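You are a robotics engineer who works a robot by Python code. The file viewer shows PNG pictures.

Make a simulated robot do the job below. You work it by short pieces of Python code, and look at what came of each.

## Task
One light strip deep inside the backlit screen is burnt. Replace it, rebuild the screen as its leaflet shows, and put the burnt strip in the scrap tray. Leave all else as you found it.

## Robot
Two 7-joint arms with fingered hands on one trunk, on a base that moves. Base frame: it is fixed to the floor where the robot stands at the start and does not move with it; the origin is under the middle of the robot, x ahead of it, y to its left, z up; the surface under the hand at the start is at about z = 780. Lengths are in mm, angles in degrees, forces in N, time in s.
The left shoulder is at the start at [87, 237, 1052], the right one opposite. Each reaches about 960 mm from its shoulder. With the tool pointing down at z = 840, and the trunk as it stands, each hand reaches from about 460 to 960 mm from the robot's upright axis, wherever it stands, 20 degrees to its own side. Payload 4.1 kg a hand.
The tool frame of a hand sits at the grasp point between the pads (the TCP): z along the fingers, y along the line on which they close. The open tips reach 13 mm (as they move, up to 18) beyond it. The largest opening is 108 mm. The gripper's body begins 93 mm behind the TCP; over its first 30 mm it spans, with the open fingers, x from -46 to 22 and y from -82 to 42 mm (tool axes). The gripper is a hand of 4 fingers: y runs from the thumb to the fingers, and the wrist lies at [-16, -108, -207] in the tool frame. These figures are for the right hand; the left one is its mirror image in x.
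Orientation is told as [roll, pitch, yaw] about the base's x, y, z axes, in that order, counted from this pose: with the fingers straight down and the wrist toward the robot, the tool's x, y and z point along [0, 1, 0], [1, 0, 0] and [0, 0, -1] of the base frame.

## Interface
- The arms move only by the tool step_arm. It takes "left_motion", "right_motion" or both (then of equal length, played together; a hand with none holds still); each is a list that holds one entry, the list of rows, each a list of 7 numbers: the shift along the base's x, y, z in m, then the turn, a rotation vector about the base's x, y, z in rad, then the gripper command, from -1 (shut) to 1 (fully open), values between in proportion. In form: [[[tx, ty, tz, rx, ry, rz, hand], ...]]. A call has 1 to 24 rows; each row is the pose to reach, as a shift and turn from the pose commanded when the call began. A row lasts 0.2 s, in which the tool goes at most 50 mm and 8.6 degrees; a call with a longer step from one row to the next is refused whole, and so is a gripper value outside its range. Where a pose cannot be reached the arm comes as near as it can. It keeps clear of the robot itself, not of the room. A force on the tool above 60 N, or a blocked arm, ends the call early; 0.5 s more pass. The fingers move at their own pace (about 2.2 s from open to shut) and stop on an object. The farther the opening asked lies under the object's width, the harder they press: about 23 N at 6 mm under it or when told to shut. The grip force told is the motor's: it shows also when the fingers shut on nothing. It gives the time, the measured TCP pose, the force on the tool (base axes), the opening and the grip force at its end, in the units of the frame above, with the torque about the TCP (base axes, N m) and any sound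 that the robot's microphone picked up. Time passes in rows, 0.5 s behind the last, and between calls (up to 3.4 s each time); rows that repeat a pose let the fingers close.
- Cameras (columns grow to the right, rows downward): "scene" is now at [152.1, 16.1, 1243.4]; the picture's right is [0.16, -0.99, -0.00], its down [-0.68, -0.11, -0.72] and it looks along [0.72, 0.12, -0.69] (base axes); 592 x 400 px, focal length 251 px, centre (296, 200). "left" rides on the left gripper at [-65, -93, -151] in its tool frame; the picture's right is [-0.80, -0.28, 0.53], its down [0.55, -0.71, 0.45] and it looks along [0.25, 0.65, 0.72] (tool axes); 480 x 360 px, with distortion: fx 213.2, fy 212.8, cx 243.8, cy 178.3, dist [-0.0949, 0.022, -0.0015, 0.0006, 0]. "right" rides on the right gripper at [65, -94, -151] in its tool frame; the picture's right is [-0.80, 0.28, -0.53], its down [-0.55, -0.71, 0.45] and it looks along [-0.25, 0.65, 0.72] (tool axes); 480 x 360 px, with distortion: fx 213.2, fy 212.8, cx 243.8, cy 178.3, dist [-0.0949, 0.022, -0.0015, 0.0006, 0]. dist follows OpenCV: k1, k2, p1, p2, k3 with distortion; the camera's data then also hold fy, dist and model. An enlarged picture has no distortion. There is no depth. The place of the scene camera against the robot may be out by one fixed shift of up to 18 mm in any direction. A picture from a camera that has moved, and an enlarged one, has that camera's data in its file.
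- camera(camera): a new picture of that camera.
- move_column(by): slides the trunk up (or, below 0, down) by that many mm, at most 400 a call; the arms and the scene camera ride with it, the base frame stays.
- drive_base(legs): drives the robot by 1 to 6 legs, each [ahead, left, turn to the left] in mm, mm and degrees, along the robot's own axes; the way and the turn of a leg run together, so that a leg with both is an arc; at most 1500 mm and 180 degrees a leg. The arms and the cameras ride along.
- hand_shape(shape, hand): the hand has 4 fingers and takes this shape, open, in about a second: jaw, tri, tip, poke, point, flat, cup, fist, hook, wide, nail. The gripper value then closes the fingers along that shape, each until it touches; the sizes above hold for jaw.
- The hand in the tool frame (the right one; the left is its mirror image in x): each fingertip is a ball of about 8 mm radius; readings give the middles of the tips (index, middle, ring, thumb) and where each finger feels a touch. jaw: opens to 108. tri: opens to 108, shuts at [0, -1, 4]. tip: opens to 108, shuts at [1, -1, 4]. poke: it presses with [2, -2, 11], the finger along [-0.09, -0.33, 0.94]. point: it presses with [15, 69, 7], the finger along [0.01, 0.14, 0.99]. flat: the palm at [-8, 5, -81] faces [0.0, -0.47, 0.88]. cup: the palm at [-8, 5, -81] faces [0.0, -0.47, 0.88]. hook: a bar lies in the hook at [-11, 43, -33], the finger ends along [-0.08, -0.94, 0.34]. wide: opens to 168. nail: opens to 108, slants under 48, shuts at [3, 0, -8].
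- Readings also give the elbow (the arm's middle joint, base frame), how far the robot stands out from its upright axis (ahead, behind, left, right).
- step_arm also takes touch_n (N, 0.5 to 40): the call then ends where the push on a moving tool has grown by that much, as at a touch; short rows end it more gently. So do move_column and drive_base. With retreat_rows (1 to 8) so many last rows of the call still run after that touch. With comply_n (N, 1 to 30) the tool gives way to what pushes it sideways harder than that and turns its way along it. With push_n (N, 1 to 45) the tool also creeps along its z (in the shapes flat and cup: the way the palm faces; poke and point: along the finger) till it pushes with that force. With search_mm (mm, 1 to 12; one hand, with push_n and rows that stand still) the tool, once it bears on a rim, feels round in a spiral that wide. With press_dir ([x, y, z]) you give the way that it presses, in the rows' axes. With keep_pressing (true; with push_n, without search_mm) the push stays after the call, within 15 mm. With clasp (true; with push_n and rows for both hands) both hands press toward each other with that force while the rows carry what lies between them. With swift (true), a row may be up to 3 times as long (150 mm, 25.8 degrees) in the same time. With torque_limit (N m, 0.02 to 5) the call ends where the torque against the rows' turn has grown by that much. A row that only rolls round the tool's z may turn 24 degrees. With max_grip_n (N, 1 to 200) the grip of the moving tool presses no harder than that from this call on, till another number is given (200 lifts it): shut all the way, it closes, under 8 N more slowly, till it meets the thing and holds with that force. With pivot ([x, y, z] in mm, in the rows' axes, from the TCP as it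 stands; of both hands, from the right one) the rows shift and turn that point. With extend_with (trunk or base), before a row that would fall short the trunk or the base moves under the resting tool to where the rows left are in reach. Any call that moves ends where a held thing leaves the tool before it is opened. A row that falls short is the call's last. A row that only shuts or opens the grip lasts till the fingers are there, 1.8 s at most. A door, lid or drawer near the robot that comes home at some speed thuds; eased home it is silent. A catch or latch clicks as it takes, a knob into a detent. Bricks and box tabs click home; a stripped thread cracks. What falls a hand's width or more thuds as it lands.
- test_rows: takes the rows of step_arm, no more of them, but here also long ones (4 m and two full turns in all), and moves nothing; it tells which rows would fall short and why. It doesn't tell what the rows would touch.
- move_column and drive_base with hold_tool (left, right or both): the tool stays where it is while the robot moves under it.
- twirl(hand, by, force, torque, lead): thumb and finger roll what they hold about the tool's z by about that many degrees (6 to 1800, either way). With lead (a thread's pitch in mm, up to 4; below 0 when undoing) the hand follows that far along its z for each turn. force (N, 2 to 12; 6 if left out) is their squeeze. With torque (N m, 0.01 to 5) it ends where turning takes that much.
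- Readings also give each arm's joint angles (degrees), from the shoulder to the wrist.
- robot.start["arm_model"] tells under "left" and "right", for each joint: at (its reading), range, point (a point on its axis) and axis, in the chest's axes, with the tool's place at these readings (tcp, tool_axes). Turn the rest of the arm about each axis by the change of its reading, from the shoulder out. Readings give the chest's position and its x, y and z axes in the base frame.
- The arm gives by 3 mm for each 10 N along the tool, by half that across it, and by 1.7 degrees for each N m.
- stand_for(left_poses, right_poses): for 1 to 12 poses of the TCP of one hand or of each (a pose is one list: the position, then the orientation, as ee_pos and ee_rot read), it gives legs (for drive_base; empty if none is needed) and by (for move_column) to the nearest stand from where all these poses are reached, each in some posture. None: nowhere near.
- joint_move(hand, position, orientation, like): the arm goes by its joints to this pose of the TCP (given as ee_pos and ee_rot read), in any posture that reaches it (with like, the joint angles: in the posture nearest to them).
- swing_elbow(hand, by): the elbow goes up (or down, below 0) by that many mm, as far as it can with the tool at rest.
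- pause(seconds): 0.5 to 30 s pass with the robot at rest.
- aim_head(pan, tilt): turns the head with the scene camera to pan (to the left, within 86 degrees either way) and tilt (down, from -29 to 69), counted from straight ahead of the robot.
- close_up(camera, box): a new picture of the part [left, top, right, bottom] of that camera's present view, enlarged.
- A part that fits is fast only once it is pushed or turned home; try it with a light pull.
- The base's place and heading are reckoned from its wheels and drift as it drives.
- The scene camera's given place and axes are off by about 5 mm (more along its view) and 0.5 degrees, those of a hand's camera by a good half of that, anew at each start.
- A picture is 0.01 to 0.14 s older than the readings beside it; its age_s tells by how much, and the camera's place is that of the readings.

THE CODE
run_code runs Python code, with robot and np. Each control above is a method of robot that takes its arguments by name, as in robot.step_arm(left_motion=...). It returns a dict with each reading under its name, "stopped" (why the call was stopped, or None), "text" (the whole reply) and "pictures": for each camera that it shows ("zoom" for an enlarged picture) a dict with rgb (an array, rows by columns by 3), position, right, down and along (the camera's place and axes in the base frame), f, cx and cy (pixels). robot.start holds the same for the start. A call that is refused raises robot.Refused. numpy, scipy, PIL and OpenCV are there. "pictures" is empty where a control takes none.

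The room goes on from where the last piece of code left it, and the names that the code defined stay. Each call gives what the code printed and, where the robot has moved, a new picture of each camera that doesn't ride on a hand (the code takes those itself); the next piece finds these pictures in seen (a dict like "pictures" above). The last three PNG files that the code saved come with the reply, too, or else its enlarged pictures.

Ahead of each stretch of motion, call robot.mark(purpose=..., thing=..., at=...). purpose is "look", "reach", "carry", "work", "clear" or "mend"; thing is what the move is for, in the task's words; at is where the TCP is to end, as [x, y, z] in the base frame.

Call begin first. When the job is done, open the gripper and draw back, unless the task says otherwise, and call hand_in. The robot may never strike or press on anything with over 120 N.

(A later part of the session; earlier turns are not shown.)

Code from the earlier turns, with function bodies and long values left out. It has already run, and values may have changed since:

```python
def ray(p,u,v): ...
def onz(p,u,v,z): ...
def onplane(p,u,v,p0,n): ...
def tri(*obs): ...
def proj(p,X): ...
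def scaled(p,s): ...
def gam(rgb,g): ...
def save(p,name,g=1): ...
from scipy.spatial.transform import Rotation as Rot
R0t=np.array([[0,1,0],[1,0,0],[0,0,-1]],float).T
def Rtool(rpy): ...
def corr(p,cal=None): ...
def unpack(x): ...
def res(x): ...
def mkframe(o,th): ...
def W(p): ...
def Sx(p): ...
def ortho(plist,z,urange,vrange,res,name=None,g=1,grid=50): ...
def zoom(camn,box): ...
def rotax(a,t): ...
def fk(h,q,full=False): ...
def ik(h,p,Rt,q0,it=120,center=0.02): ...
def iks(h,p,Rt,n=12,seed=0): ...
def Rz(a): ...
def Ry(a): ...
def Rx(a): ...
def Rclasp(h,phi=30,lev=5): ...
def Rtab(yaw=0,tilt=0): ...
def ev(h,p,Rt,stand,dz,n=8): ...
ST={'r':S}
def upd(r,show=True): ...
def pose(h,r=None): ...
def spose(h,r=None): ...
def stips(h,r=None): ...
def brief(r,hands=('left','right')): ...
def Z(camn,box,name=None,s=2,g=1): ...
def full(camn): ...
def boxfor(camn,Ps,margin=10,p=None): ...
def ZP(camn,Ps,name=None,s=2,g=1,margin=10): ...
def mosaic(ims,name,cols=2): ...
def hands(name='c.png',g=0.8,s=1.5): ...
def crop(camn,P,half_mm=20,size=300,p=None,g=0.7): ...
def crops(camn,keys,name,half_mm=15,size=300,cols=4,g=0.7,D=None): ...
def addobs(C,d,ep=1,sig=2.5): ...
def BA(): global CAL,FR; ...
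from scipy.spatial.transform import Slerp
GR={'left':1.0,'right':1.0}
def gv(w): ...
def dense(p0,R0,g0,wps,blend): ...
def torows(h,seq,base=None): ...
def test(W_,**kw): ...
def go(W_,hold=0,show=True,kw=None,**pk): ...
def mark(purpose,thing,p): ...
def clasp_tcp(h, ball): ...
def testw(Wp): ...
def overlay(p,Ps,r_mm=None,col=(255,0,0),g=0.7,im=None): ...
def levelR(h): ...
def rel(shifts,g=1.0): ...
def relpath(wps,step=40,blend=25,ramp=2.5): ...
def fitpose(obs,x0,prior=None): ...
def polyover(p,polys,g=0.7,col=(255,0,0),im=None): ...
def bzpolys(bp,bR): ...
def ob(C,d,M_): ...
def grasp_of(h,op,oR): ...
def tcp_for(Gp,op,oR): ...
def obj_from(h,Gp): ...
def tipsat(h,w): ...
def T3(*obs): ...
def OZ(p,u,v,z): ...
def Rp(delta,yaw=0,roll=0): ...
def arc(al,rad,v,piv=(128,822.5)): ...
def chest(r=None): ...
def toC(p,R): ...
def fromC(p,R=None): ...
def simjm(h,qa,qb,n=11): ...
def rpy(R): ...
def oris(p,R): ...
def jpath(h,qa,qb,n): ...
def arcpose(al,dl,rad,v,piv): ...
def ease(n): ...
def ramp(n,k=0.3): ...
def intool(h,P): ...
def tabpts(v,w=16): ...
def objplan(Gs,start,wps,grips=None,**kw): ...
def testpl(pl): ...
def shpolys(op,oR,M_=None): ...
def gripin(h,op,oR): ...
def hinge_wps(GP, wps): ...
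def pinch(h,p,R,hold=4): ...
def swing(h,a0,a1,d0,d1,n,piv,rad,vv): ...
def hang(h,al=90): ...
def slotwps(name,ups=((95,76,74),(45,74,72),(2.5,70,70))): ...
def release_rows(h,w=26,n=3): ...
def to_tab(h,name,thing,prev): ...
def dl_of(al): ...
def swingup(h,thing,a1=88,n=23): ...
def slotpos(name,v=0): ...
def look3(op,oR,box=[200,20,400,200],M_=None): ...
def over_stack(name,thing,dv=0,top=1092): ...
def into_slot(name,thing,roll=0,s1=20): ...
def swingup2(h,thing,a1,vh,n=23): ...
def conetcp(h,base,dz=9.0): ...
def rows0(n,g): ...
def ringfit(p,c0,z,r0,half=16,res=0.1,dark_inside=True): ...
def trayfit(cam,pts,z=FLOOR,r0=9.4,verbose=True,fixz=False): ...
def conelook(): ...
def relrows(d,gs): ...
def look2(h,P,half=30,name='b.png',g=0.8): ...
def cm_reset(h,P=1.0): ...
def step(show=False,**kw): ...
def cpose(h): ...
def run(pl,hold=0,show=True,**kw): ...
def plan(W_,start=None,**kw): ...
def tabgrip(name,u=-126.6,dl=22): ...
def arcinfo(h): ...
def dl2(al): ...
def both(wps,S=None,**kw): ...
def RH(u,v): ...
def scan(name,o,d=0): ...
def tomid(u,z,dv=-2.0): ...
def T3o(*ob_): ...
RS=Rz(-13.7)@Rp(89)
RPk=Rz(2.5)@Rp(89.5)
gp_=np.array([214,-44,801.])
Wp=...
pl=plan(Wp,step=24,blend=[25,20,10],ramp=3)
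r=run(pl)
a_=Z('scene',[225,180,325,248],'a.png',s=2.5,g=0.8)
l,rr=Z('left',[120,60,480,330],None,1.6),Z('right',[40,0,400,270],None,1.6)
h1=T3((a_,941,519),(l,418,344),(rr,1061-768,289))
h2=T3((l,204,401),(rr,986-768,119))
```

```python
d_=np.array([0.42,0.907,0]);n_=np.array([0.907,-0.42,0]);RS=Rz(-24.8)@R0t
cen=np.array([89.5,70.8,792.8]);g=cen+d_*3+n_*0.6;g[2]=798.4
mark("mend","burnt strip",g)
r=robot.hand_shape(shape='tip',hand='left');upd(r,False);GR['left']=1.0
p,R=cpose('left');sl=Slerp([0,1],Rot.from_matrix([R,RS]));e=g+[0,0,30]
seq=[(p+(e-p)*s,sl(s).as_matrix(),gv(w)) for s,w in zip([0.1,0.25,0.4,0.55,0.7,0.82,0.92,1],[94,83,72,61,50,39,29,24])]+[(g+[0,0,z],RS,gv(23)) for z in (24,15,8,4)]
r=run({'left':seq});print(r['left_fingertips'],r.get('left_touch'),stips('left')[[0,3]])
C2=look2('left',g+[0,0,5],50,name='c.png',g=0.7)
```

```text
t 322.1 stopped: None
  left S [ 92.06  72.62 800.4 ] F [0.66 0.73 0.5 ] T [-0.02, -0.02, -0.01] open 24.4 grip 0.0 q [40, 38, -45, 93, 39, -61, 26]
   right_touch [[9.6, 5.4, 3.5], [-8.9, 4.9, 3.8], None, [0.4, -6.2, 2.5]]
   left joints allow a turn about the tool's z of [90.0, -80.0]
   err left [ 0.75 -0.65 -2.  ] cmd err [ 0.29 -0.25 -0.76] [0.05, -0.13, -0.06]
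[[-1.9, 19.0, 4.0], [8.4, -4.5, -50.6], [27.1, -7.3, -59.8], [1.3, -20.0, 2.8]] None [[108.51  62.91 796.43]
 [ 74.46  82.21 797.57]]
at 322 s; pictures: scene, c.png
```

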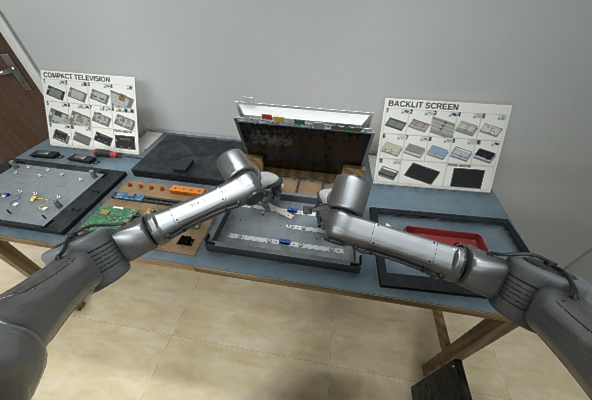

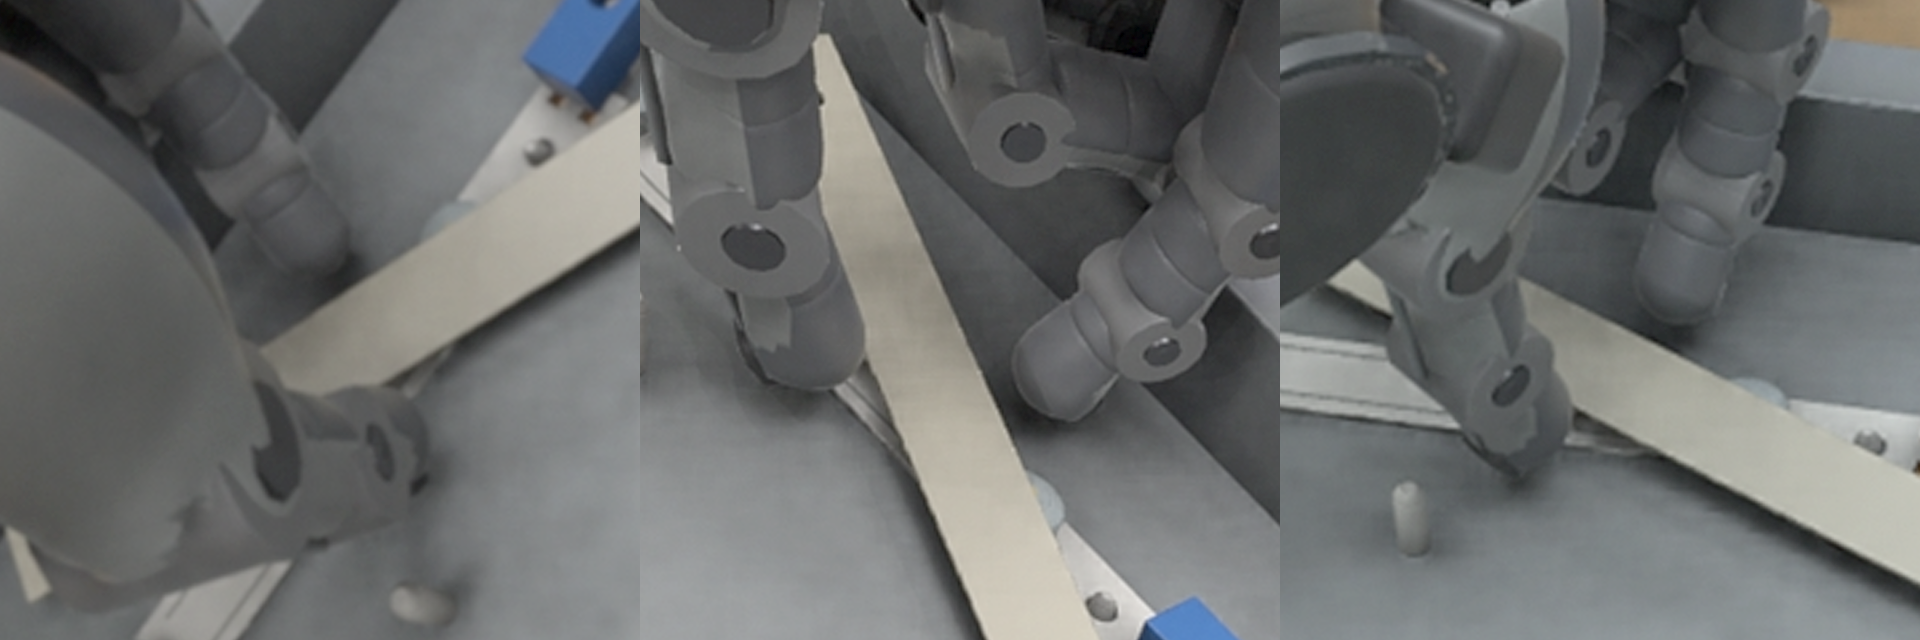

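```python
g2=g.copy();g2[2]=797.8
r=run({'left':[(g2,RS,gv(20)),(g2,RS,gv(17)),(g2,RS,-1.0)]},hold=1,max_grip_n=8);print(r['left_fingertips'],r.get('left_touch'),stips('left')[[0,3]])
C2=look2('left',g+[0,0,-3],28,name='c.png',g=0.7)
```

```text
t 324.2 stopped: None
  left S [ 92.18  73.   798.  ] F [ 0.53  0.67 -0.3 ] T [0.0, 0.01, 0.01] open 3.9 grip 3.9 q [40, 38, -45, 93, 39, -61, 26]
   left_mean force [-0.03, 0.31, 0.37]
   left_touch [[-2.1, -0.1, 5.1], None, None, [-1.1, -4.2, 4.0]]
   right_mean force [-0.02, 0.0, -0.28]
   right_touch [[9.2, 5.4, 4.5], [-8.7, 4.4, 4.0], None, [-0.1, -7.9, 3.7]]
   left joints allow a turn about the tool's z of [90.0, -80.0]
   err left [ 0.87 -0.27  0.2 ] cmd err [ 0.25 -0.08  0.06] [0.05, -0.13, -0.06]
[[-1.5, 4.8, 4.1], [9.5, -4.3, -53.0], [27.4, -7.5, -60.7], [-1.4, -10.4, 2.4]] [[-2.1, -0.1, 5.1], None, None, [-1.1, -4.2, 4.0]] [[ 95.91  69.63 793.91]
 [ 82.16  76.11 795.58]]
at 324 s; pictures: scene, c.png
```

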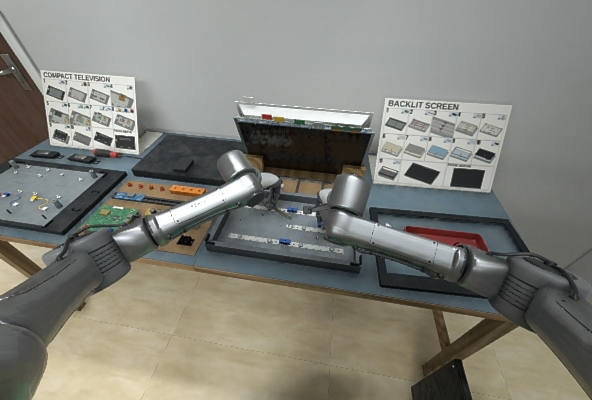

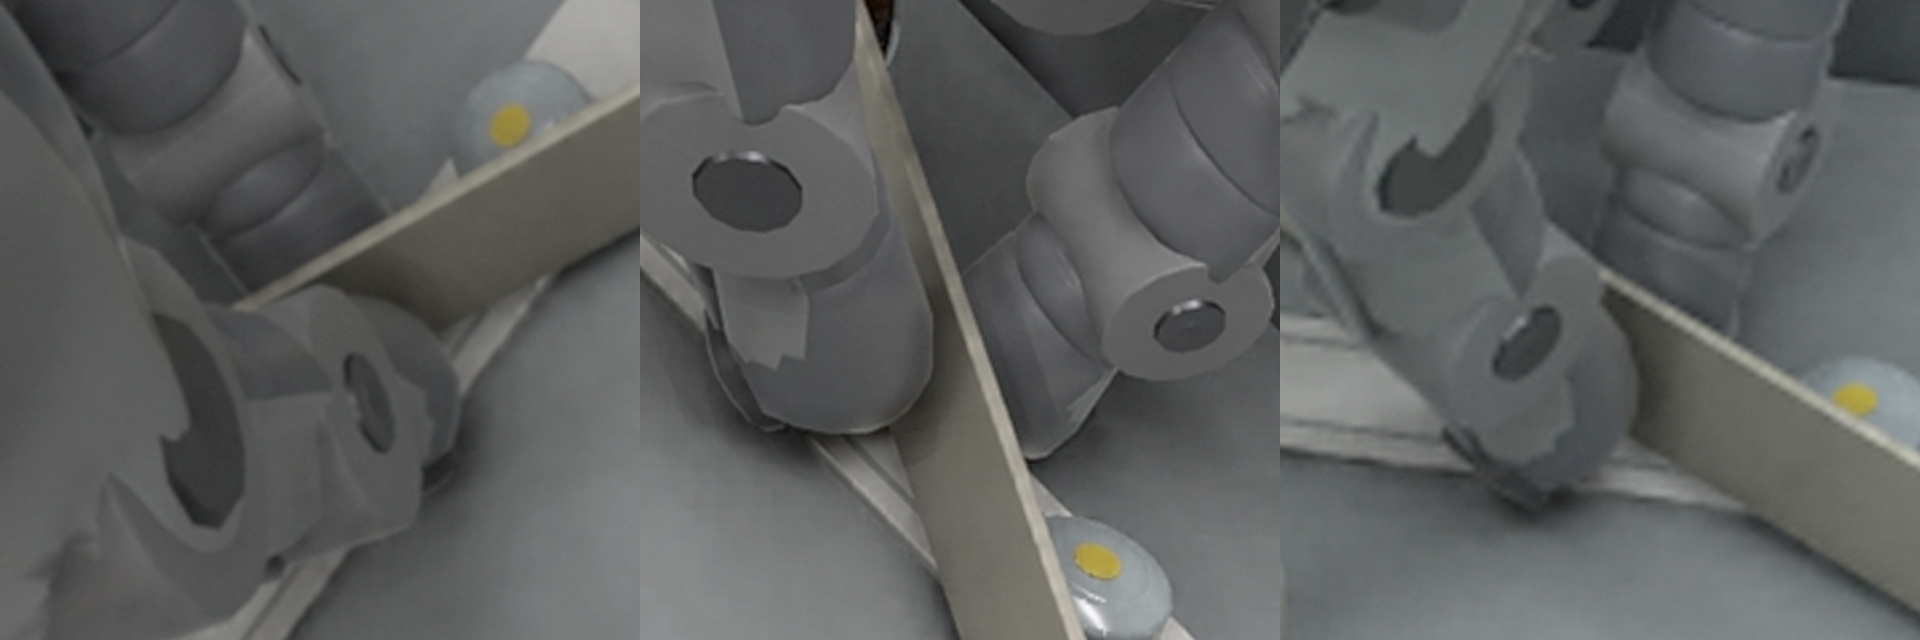

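```python
p,R=cpose('left')
RPk=Rz(-2)@Rp(86);gp_=np.array([194,-52,808.])
mark("carry","burnt strip",gp_)
Wp={'left':[(p+[0,0,48],RS,-1.0),(np.array([190,-40,850.]),RPk,-1.0),(gp_+[0,0,18],RPk,-1.0),(gp_,RPk,-1.0)]}
pl=plan(Wp,step=22,blend=[18,20,10],ramp=3);ok=testpl(pl)
if ok:
    r=run(pl)
    print(r['left_fingertips'],r.get('left_touch'),r.get('right_touch'))
    C2=look2('left',[195,-55,800],90,name='c.png',g=0.7)
```

```text
14 rows: every row is in reach
t 328.0 stopped: None
  left S [194.53 -54.11 806.3 ] F [-0.66 -0.42  0.1 ] T [0.04, -0.0, 0.0] open 0.2 grip 8.0 q [58, 20, -61, 64, 26, -59, 60]
   left_touch [[-0.9, -0.6, 2.7], None, None, [-1.3, -3.0, 3.2]]
   right_touch [[9.7, 4.8, 4.0], [-8.7, 5.3, 3.9], None, [0.0, -6.7, 3.6]]
   left joints allow a turn about the tool's z of [60.0, 0.0]
   err left [ 0.53 -2.11 -1.7 ] cmd err [ 0.31 -1.22 -0.99] [-0.09, 0.4, 0.13]
[[-2.0, 4.1, 4.6], [8.5, -2.7, -63.3], [26.9, -5.7, -69.7], [-0.6, -9.1, 2.9]] [[-0.9, -0.6, 2.7], None, None, [-1.3, -3.0, 3.2]] [[9.7, 4.8, 4.0], [-8.7, 5.3, 3.9], None, [0.0, -6.7, 3.6]]
at 328 s; pictures: scene, c.png
```

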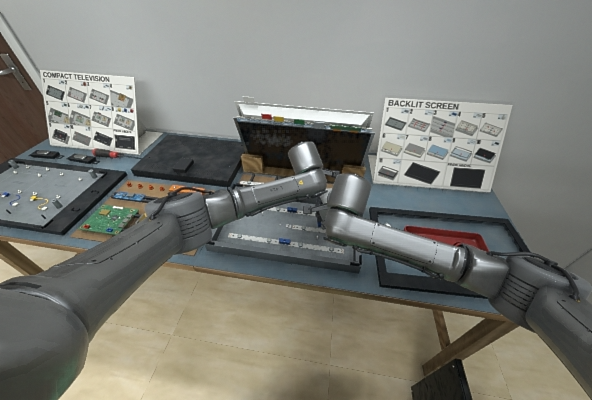

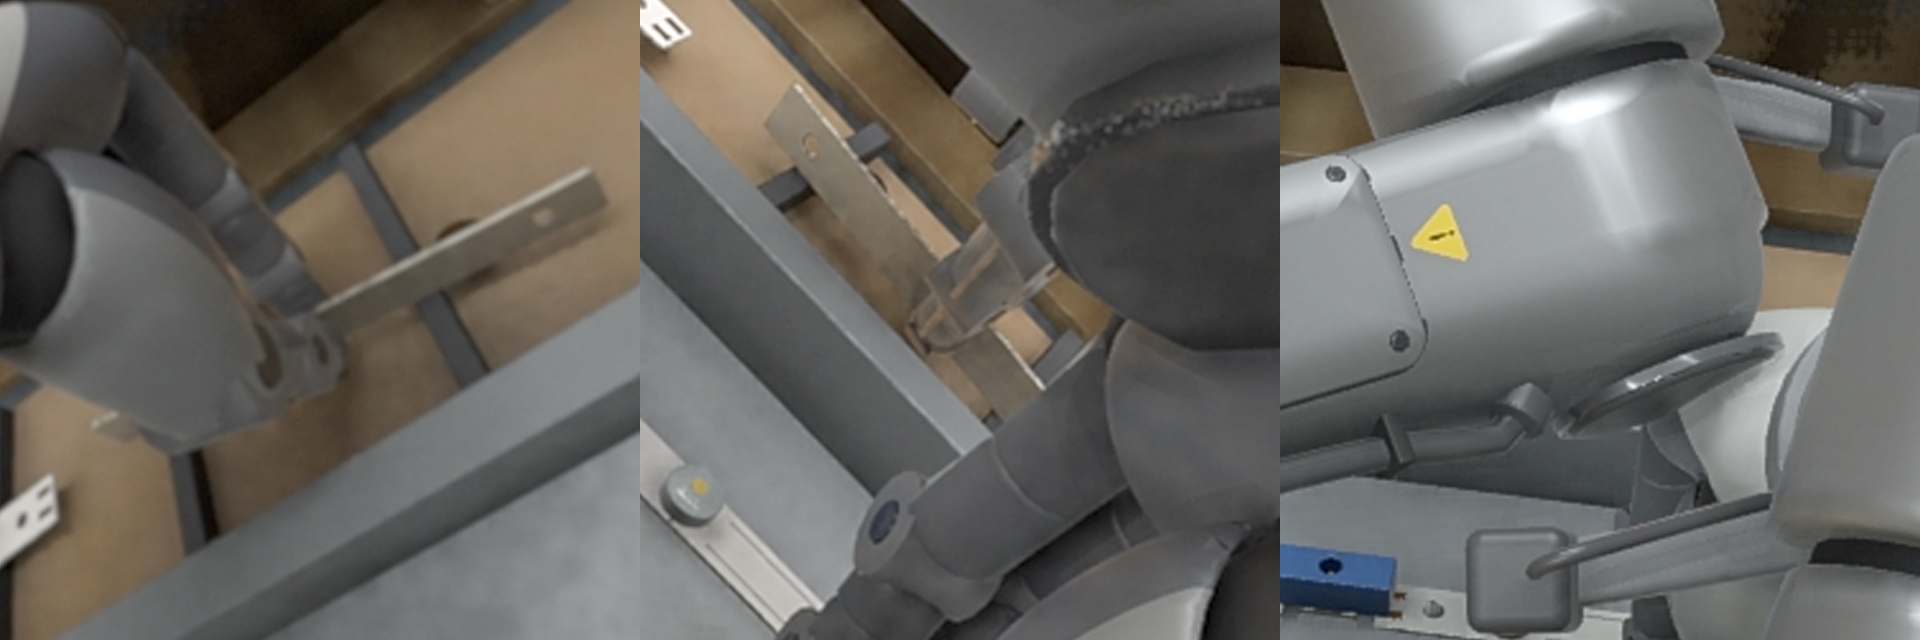

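```python
p,R=cpose('left');q=np.array([194.3,-53.2,805.2])
mark("clear","burnt strip",[196,40,850])
seq=[(q,R,-1.0),(q,R,-1.0),(q+[2,0,0],R,gv(9)),(q+[4,0,0],R,gv(18)),(q+[6,0,1],R,gv(26)),(q+[6,0,3],R,gv(30)),(q+[6,0,12],R,gv(30))]
seq+=plan({'left':[(q+[4,5,38],R,gv(30)),(np.array([196,110,850.]),Rz(3.7)@Rp(87.5),gv(30))]},start={'left':(q+[6,0,12],R)},step=32,blend=25,ramp=1.5)['left']
seq=[(p_,R_,g_ if i<7 else gv(30)) for i,(p_,R_,g_) in enumerate(seq)]
r=run({'left':seq})
a_=Z('scene',[232,160,353,225],'a.png',s=2.5,g=0.8)
l,rr=Z('left',[120,60,480,330],None,1.6),Z('right',[150,0,480,247],None,1.6);mosaic([gam(l['rgb'],0.7),gam(rr['rgb'],0.7)],'b.png')
```

```text
t 331.5 stopped: None
  left S [195.92 109.02 849.7 ] F [ 0.48 -0.15  0.1 ] T [-0.03, 0.01, -0.04] open 31.9 grip 0.1 q [56, 38, -57, 76, 34, -61, 56]
   right_touch [[10.1, 4.4, 3.4], [-8.8, 4.4, 3.8], None, [0.0, -6.5, 2.4]]
   left joints allow a turn about the tool's z of [70.0, -80.0]
   err left [-0.08 -0.98 -0.3 ] cmd err [-0.04 -0.51 -0.16] [-0.19, -0.11, -0.37]
at 331 s; pictures: scene, a.png, b.png
```

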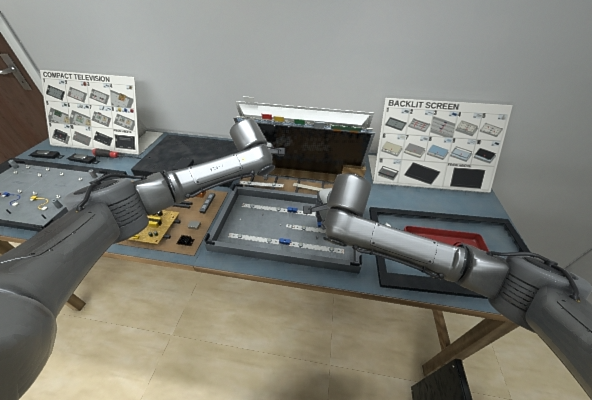

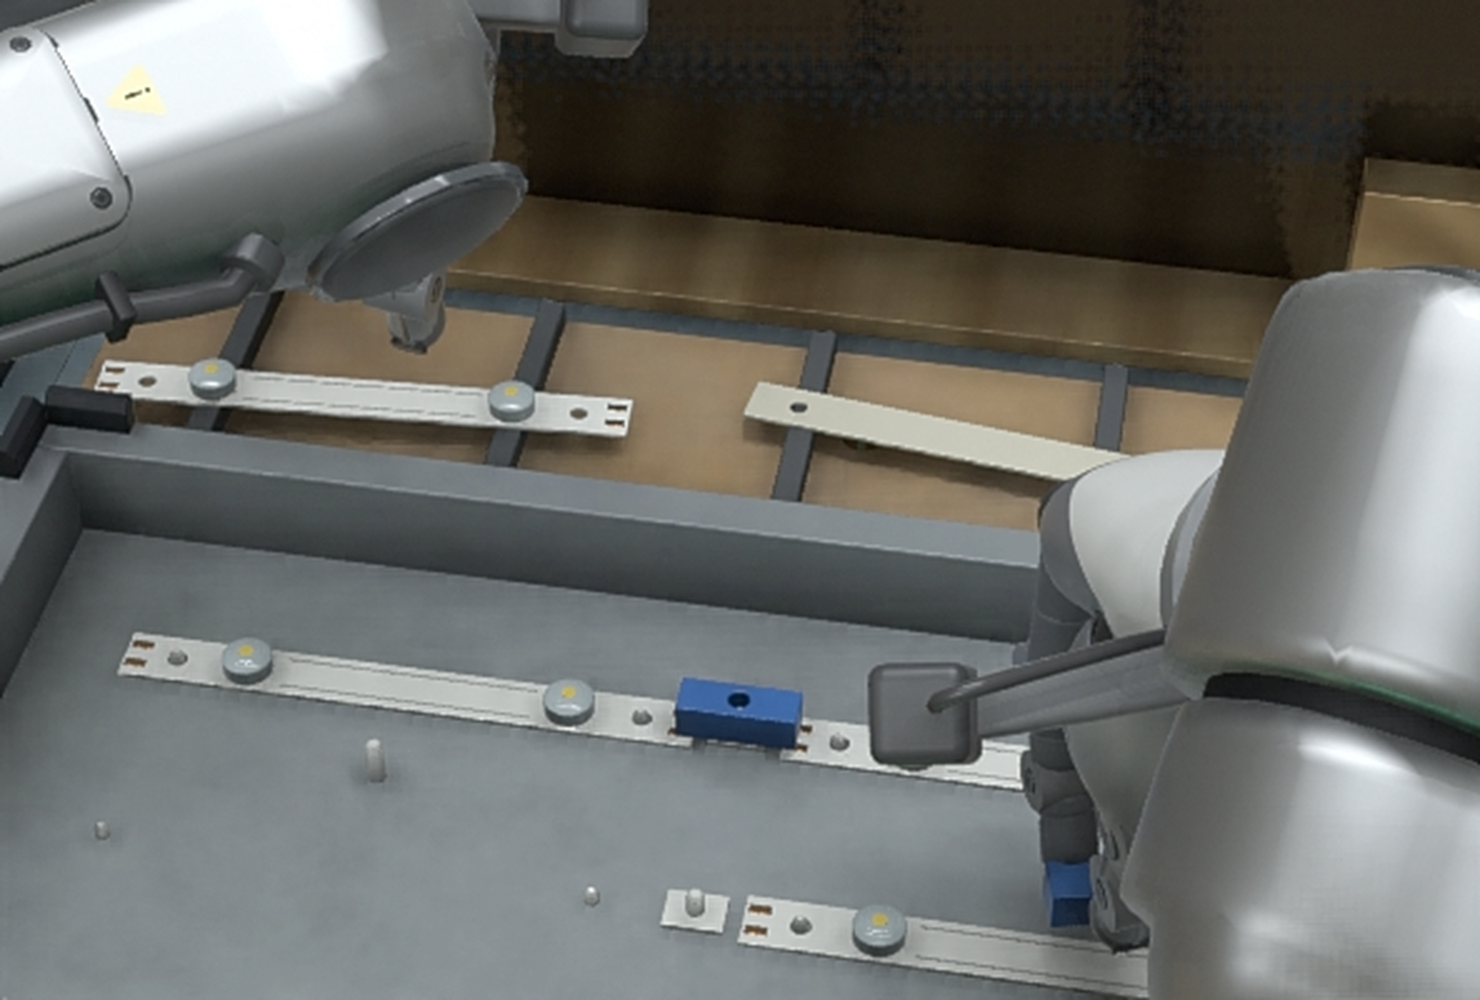

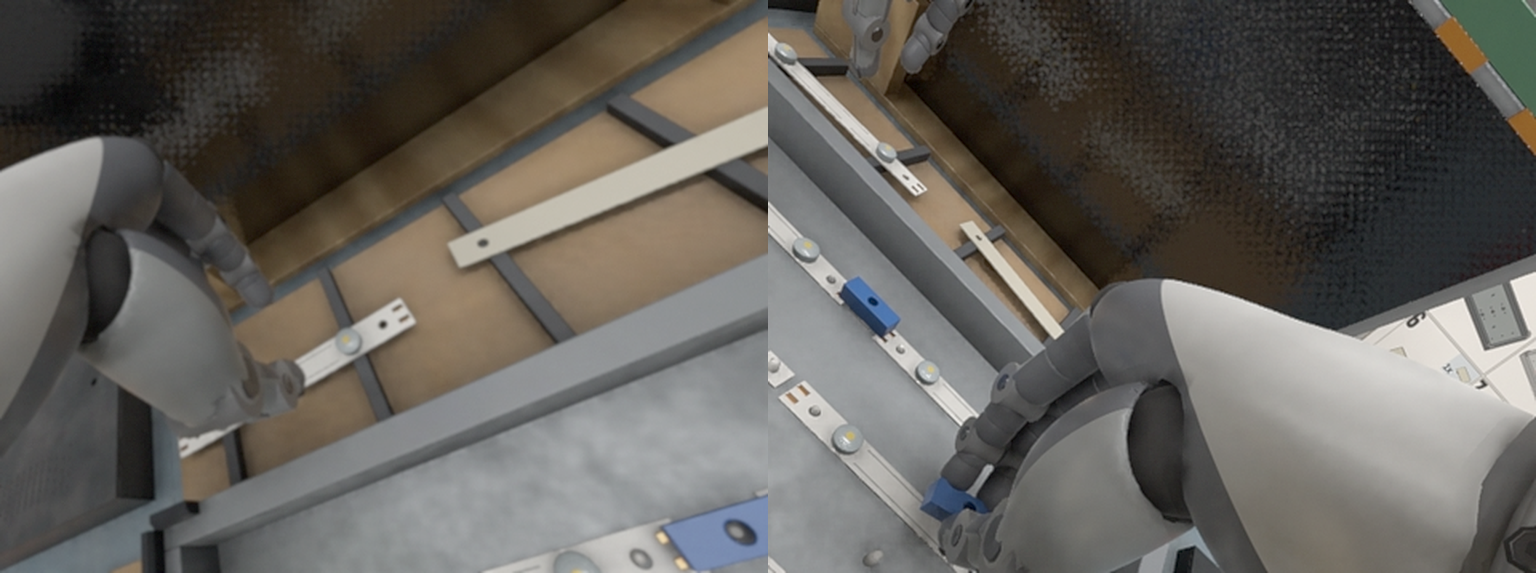

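```python
D={'sR':np.array([199.1,70.4,795.2]),'sL':np.array([190.7,199.7,795.2]),'pR':np.array([23.4,30,786.5]),'pL':np.array([23.4,160,786.5]),'pC':np.array([23.4,2.7,790.])}
Cs=crops('scene',list(D),'a.png',half_mm=10,size=380,cols=5,D=D);Cl=crops('left',list(D),'b.png',half_mm=10,size=380,cols=5,D=D);Cr=crops('right',list(D),'c.png',half_mm=10,size=380,cols=5,D=D)
```

```text
at 331 s; pictures: a.png, b.png, c.png
```

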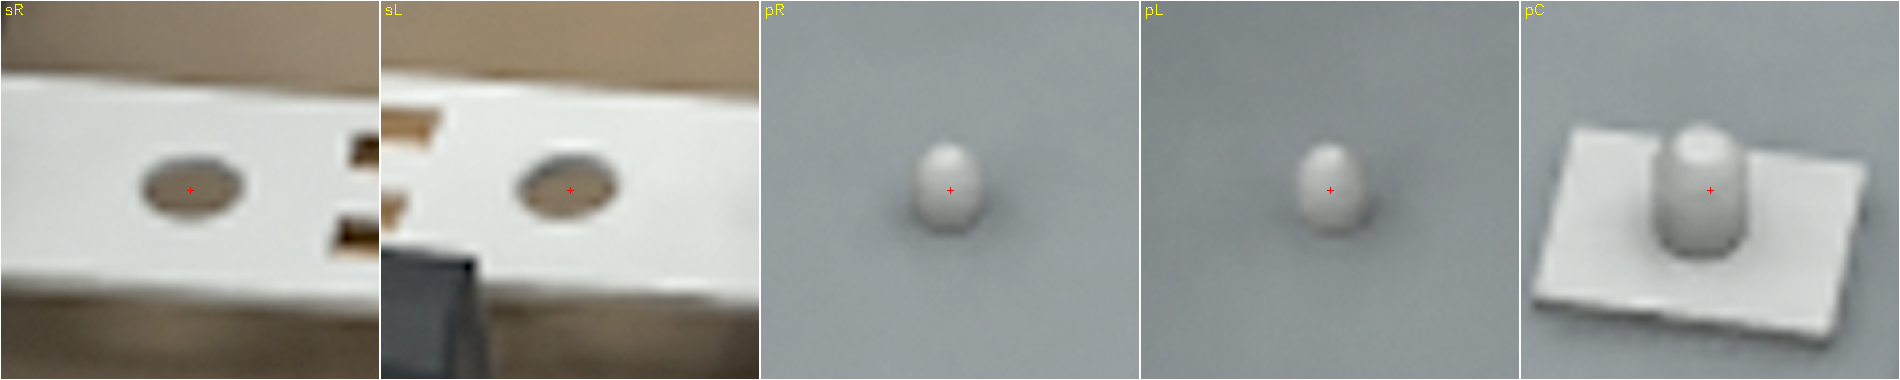

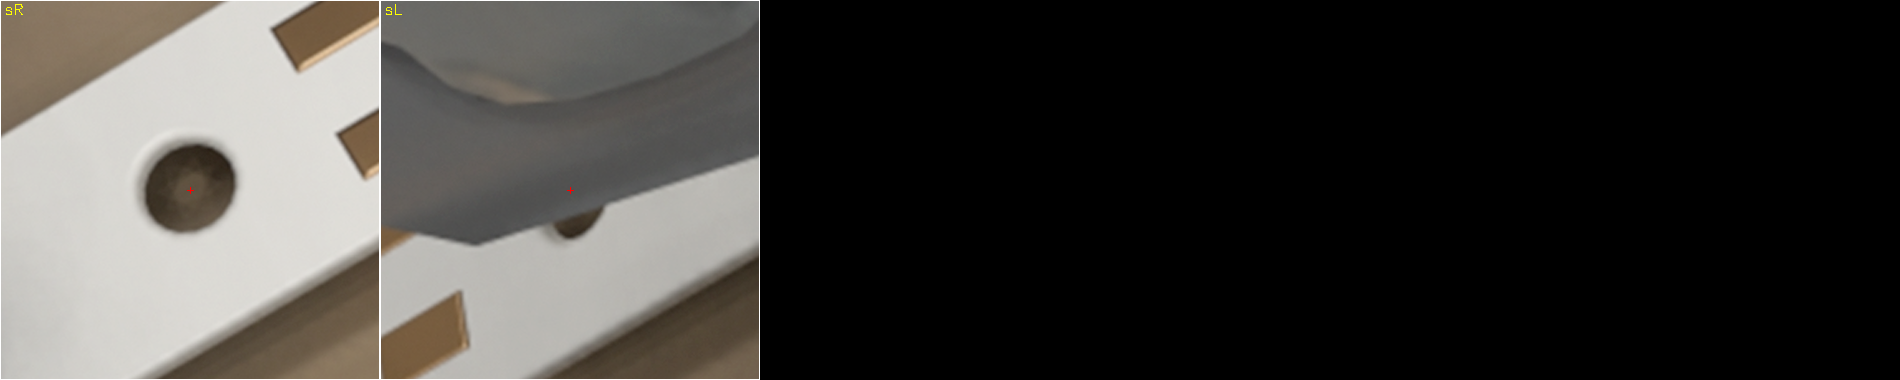

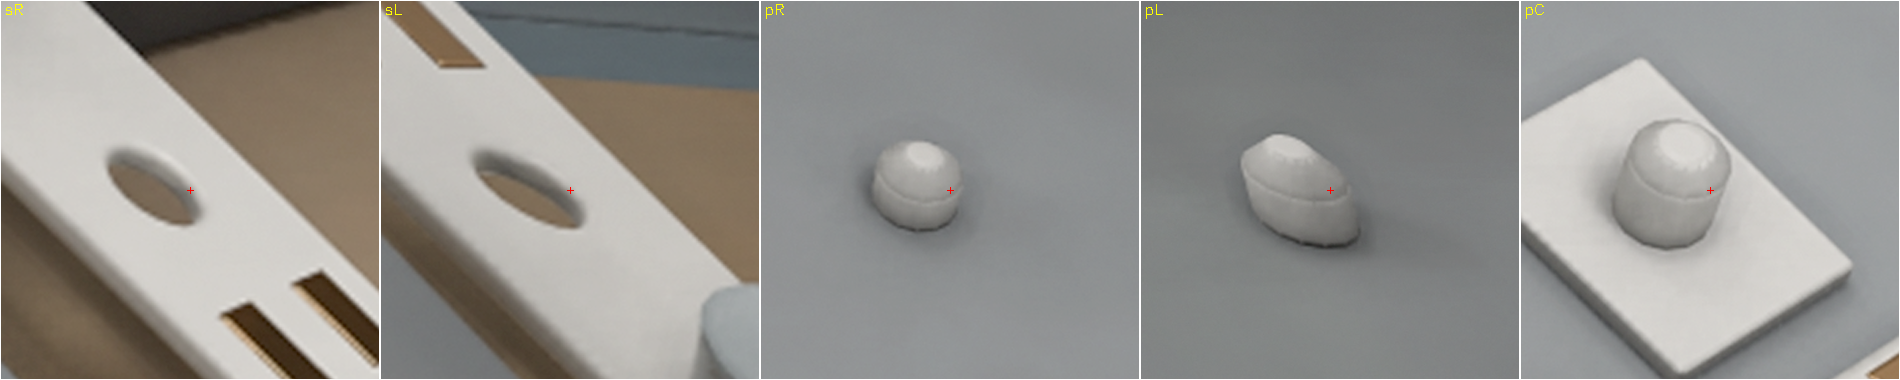

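```python
RS=Rz(3.7)@Rp(87.6);g=np.array([195.2,135.2,798.9])
mark("reach","spare strip",g)
r=go({'left':[(np.array([176,134,850.]),RS,gv(40))]},step=20,ramp=1.5,show=False)
r=robot.hand_shape(shape='tri',hand='left');upd(r,False);GR['left']=1.0
p,R=cpose('left');e=g+[0,0,36]
seq=[(p+(e-p)*s,RS,gv(w)) for s,w in zip([0.0,0.05,0.15,0.3,0.5,0.7,0.88,1],[94,83,72,61,50,39,29,25])]+[(g+[0,0,z],RS,gv(24)) for z in (28,17,8,3,1.5)]
r=run({'left':seq});print(r['left_fingertips'],r.get('left_touch'),stips('left')[[0,1,3]])
C2=look2('left',g+[0,0,-3],32,name='c.png',g=0.7)
```

```text
t 336.6 stopped: None
  left S [196.13 135.43 800.7 ] F [-1.08  0.24 -1.2 ] T [-0.03, -0.01, 0.05] open 22.2 grip 0.1 q [53, 36, -57, 70, 32, -55, 55]
   right_touch [[10.2, 6.3, 4.5], [-8.7, 4.6, 4.0], None, [-0.6, -6.3, 3.1]]
   left joints allow a turn about the tool's z of [60.0, -70.0]
   err left [0.93 0.23 0.3 ] cmd err [0.27 0.07 0.09] [0.29, 0.12, 0.25]
[[-8.7, 19.5, 5.3], [8.9, 19.9, 3.3], [26.6, -7.7, -59.2], [1.6, -20.1, 3.8]] None [[216.38 128.13 796.14]
 [215.49 145.7  798.25]
 [176.14 135.68 796.1 ]]
at 337 s; pictures: scene, c.png
```

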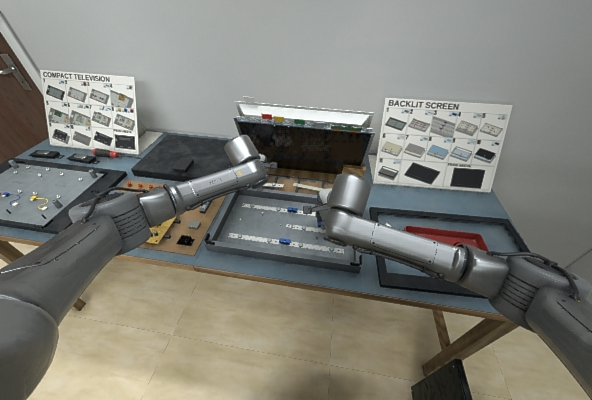

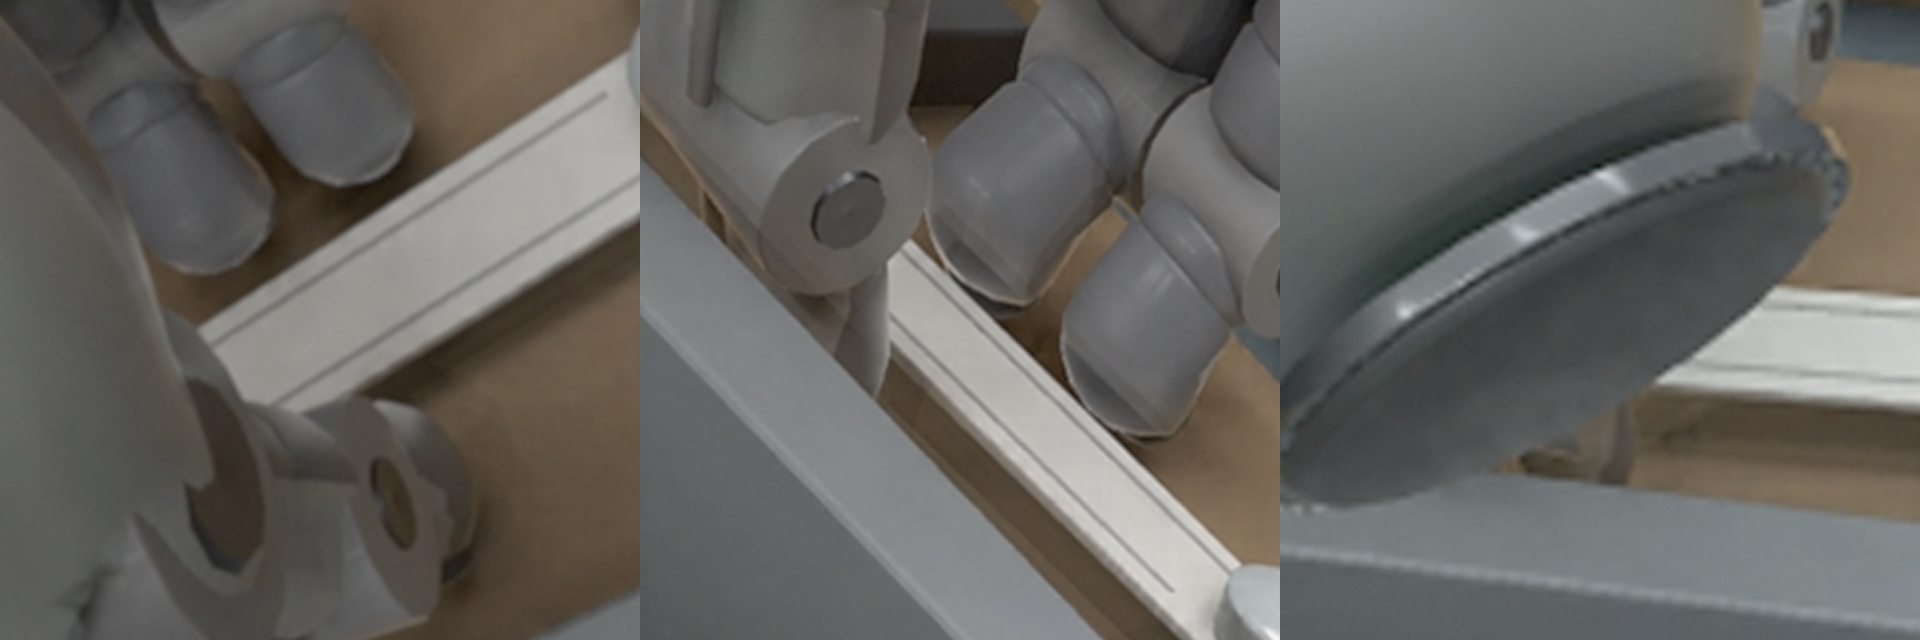

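```python
g=np.array([195.3,135.2,798.5])
r=run({'left':[(g,RS,gv(22)),(g,RS,gv(19)),(g,RS,gv(19))]});print(r['left_fingertips'],r.get('left_touch'),stips('left')[[0,1,3]])
C2=look2('left',g+[0,0,-3],32,name='c.png',g=0.7)
```

```text
t 337.7 stopped: None
  left S [194.05 134.84 799.  ] F [-0.41 -0.29  0.1 ] T [-0.01, -0.02, -0.01] open 17.7 grip 0.1 q [52, 36, -57, 70, 33, -55, 54]
   left_mean force [-0.12, 0.4, 0.15]
   right_mean force [0.01, 0.24, -0.26]
   right_touch [[10.1, 5.4, 3.6], [-8.6, 4.6, 4.2], None, [-1.0, -6.2, 3.5]]
   left joints allow a turn about the tool's z of [60.0, -70.0]
   err left [-1.25 -0.36  0.5 ] cmd err [-0.3  -0.09  0.12] [-0.11, 0.09, -0.26]
[[-9.1, 17.0, 5.1], [9.7, 16.8, 3.9], [26.8, -7.6, -59.7], [1.2, -18.1, 4.2]] None [[211.76 126.78 794.6 ]
 [210.38 145.53 795.76]
 [176.09 134.96 794.07]]
at 338 s; pictures: scene, c.png
```

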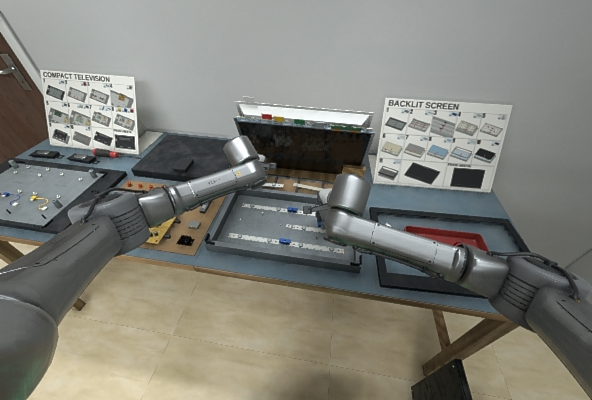

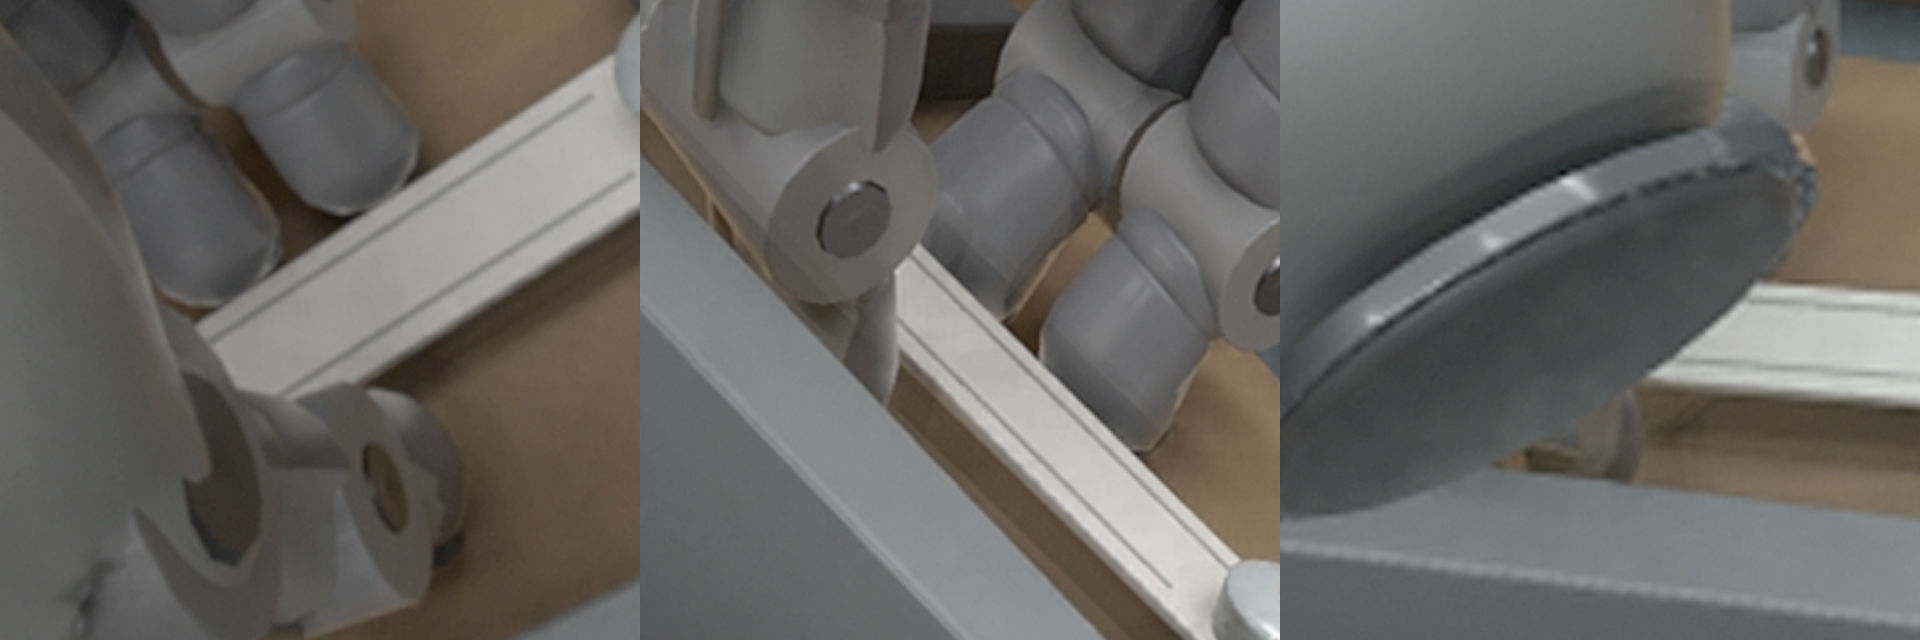

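```python
r=step(True,left_motion=relrows([0.3,0,-0.2],[-1]),max_grip_n=4);print(r['left_fingertips'],r.get('left_touch'),stips('left')[[0,1,3]])
C2=look2('left',g+[0,0,-3],32,name='c.png',g=0.7)
```

```text
t 338.8 stopped: None
  left S [194.05 134.84 798.8 ] F [ 0.56  0.45 -0.2 ] T [-0.01, 0.01, -0.01] open 13.1 grip 4.3 q [52, 36, -57, 70, 33, -55, 54]
  right S [  17.46 -100.54  831.1 ] F [-0.25 -0.76 -0.3 ] T [-0.04, 0.01, -0.02] open 8.6 grip 11.1 q [52, 27, -66, 102, 24, -77, 67]
   left_touch [[-9.2, 7.7, 4.4], [8.8, 8.4, 3.7], None, [-0.2, -8.1, 3.2]]
   right_touch [[10.3, 5.8, 4.2], [-8.5, 4.9, 4.8], None, [0.1, -6.5, 3.1]]
   left joints allow a turn about the tool's z of [60.0, -70.0]
[[-8.6, 13.8, 3.9], [8.4, 14.6, 4.0], [26.8, -7.2, -64.1], [0.1, -14.9, 3.5]] [[-9.2, 7.7, 4.4], [8.8, 8.4, 3.7], None, [-0.2, -8.1, 3.2]] [[208.49 127.09 795.47]
 [208.27 144.1  795.37]
 [179.32 134.05 794.7 ]]
at 339 s; pictures: scene, c.png
```

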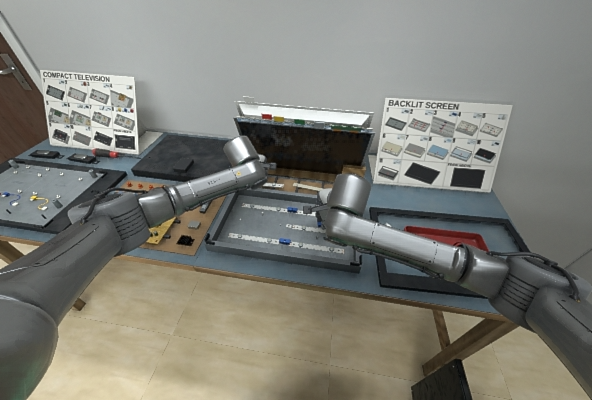

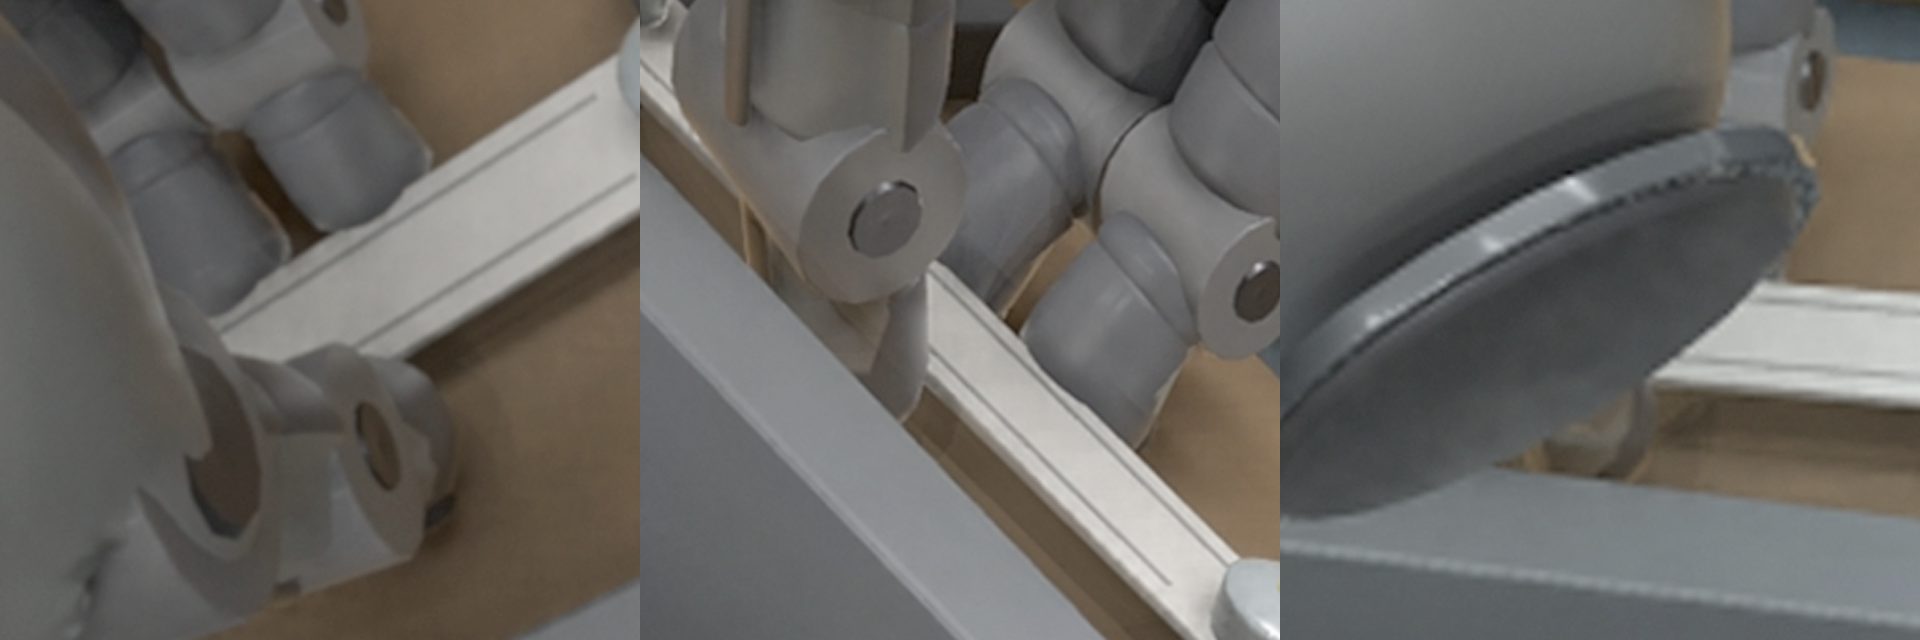

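```python
p,R=cpose('left');RT=Rz(0)@Rp(87.6)
PINR=np.array([23.5,30.1,786.5]);PINL=np.array([23.5,160.0,786.5])
tg=np.array([23.4,95.0,808.])
mark("carry","spare strip",tg+[0,0,-9])
Wp={'left':[(p+[0,0,44],RS,-1.0),(tg+[15,4,36],RT,-1.0),(tg,RT,-1.0)]}
pl=plan(Wp,step=22,blend=[18,22],ramp=3);ok=testpl(pl)
if ok:
    r=run(pl,hold=0)
    print(r['left_fingertips'],r.get('left_touch'))
    p,R=spose('left')
    D={'hR':p+R@np.array([-65,0,3.0]),'hL':p+R@np.array([65,0,3.0]),'pR':PINR,'pL':PINL}
    Cs=crops('scene',list(D),'a.png',half_mm=12,size=400,cols=4,D=D);Cl=crops('left',list(D),'b.png',half_mm=12,size=400,cols=4,D=D);Cr=crops('right',list(D),'c.png',half_mm=12,size=400,cols=4,D=D)
```

```text
14 rows: every row is in reach
t 342.1 stopped: None
  left S [ 23.45  95.46 807.6 ] F [-0.29  0.09  0.7 ] T [0.0, 0.0, 0.0] open 11.8 grip 4.3 q [38, 48, -58, 110, 20, -71, 70]
   left_touch [[-9.5, 8.4, 3.6], [8.7, 8.2, 3.3], None, [0.8, -8.4, 3.7]]
   right_touch [[9.9, 5.4, 4.5], [-9.0, 6.1, 3.5], None, [-0.4, -7.4, 4.2]]
   left joints allow a turn about the tool's z of [230.0, -50.0]
   err left [ 0.05  0.46 -0.4 ] cmd err [ 0.02  0.2  -0.17] [-0.1, -0.4, 0.14]
[[-8.6, 13.8, 3.9], [8.4, 14.6, 4.0], [27.4, -4.8, -67.6], [0.1, -14.9, 3.5]] [[-9.5, 8.4, 3.6], [8.7, 8.2, 3.3], None, [0.8, -8.4, 3.7]]
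at 342 s; pictures: scene, a.png, b.png, c.png
```

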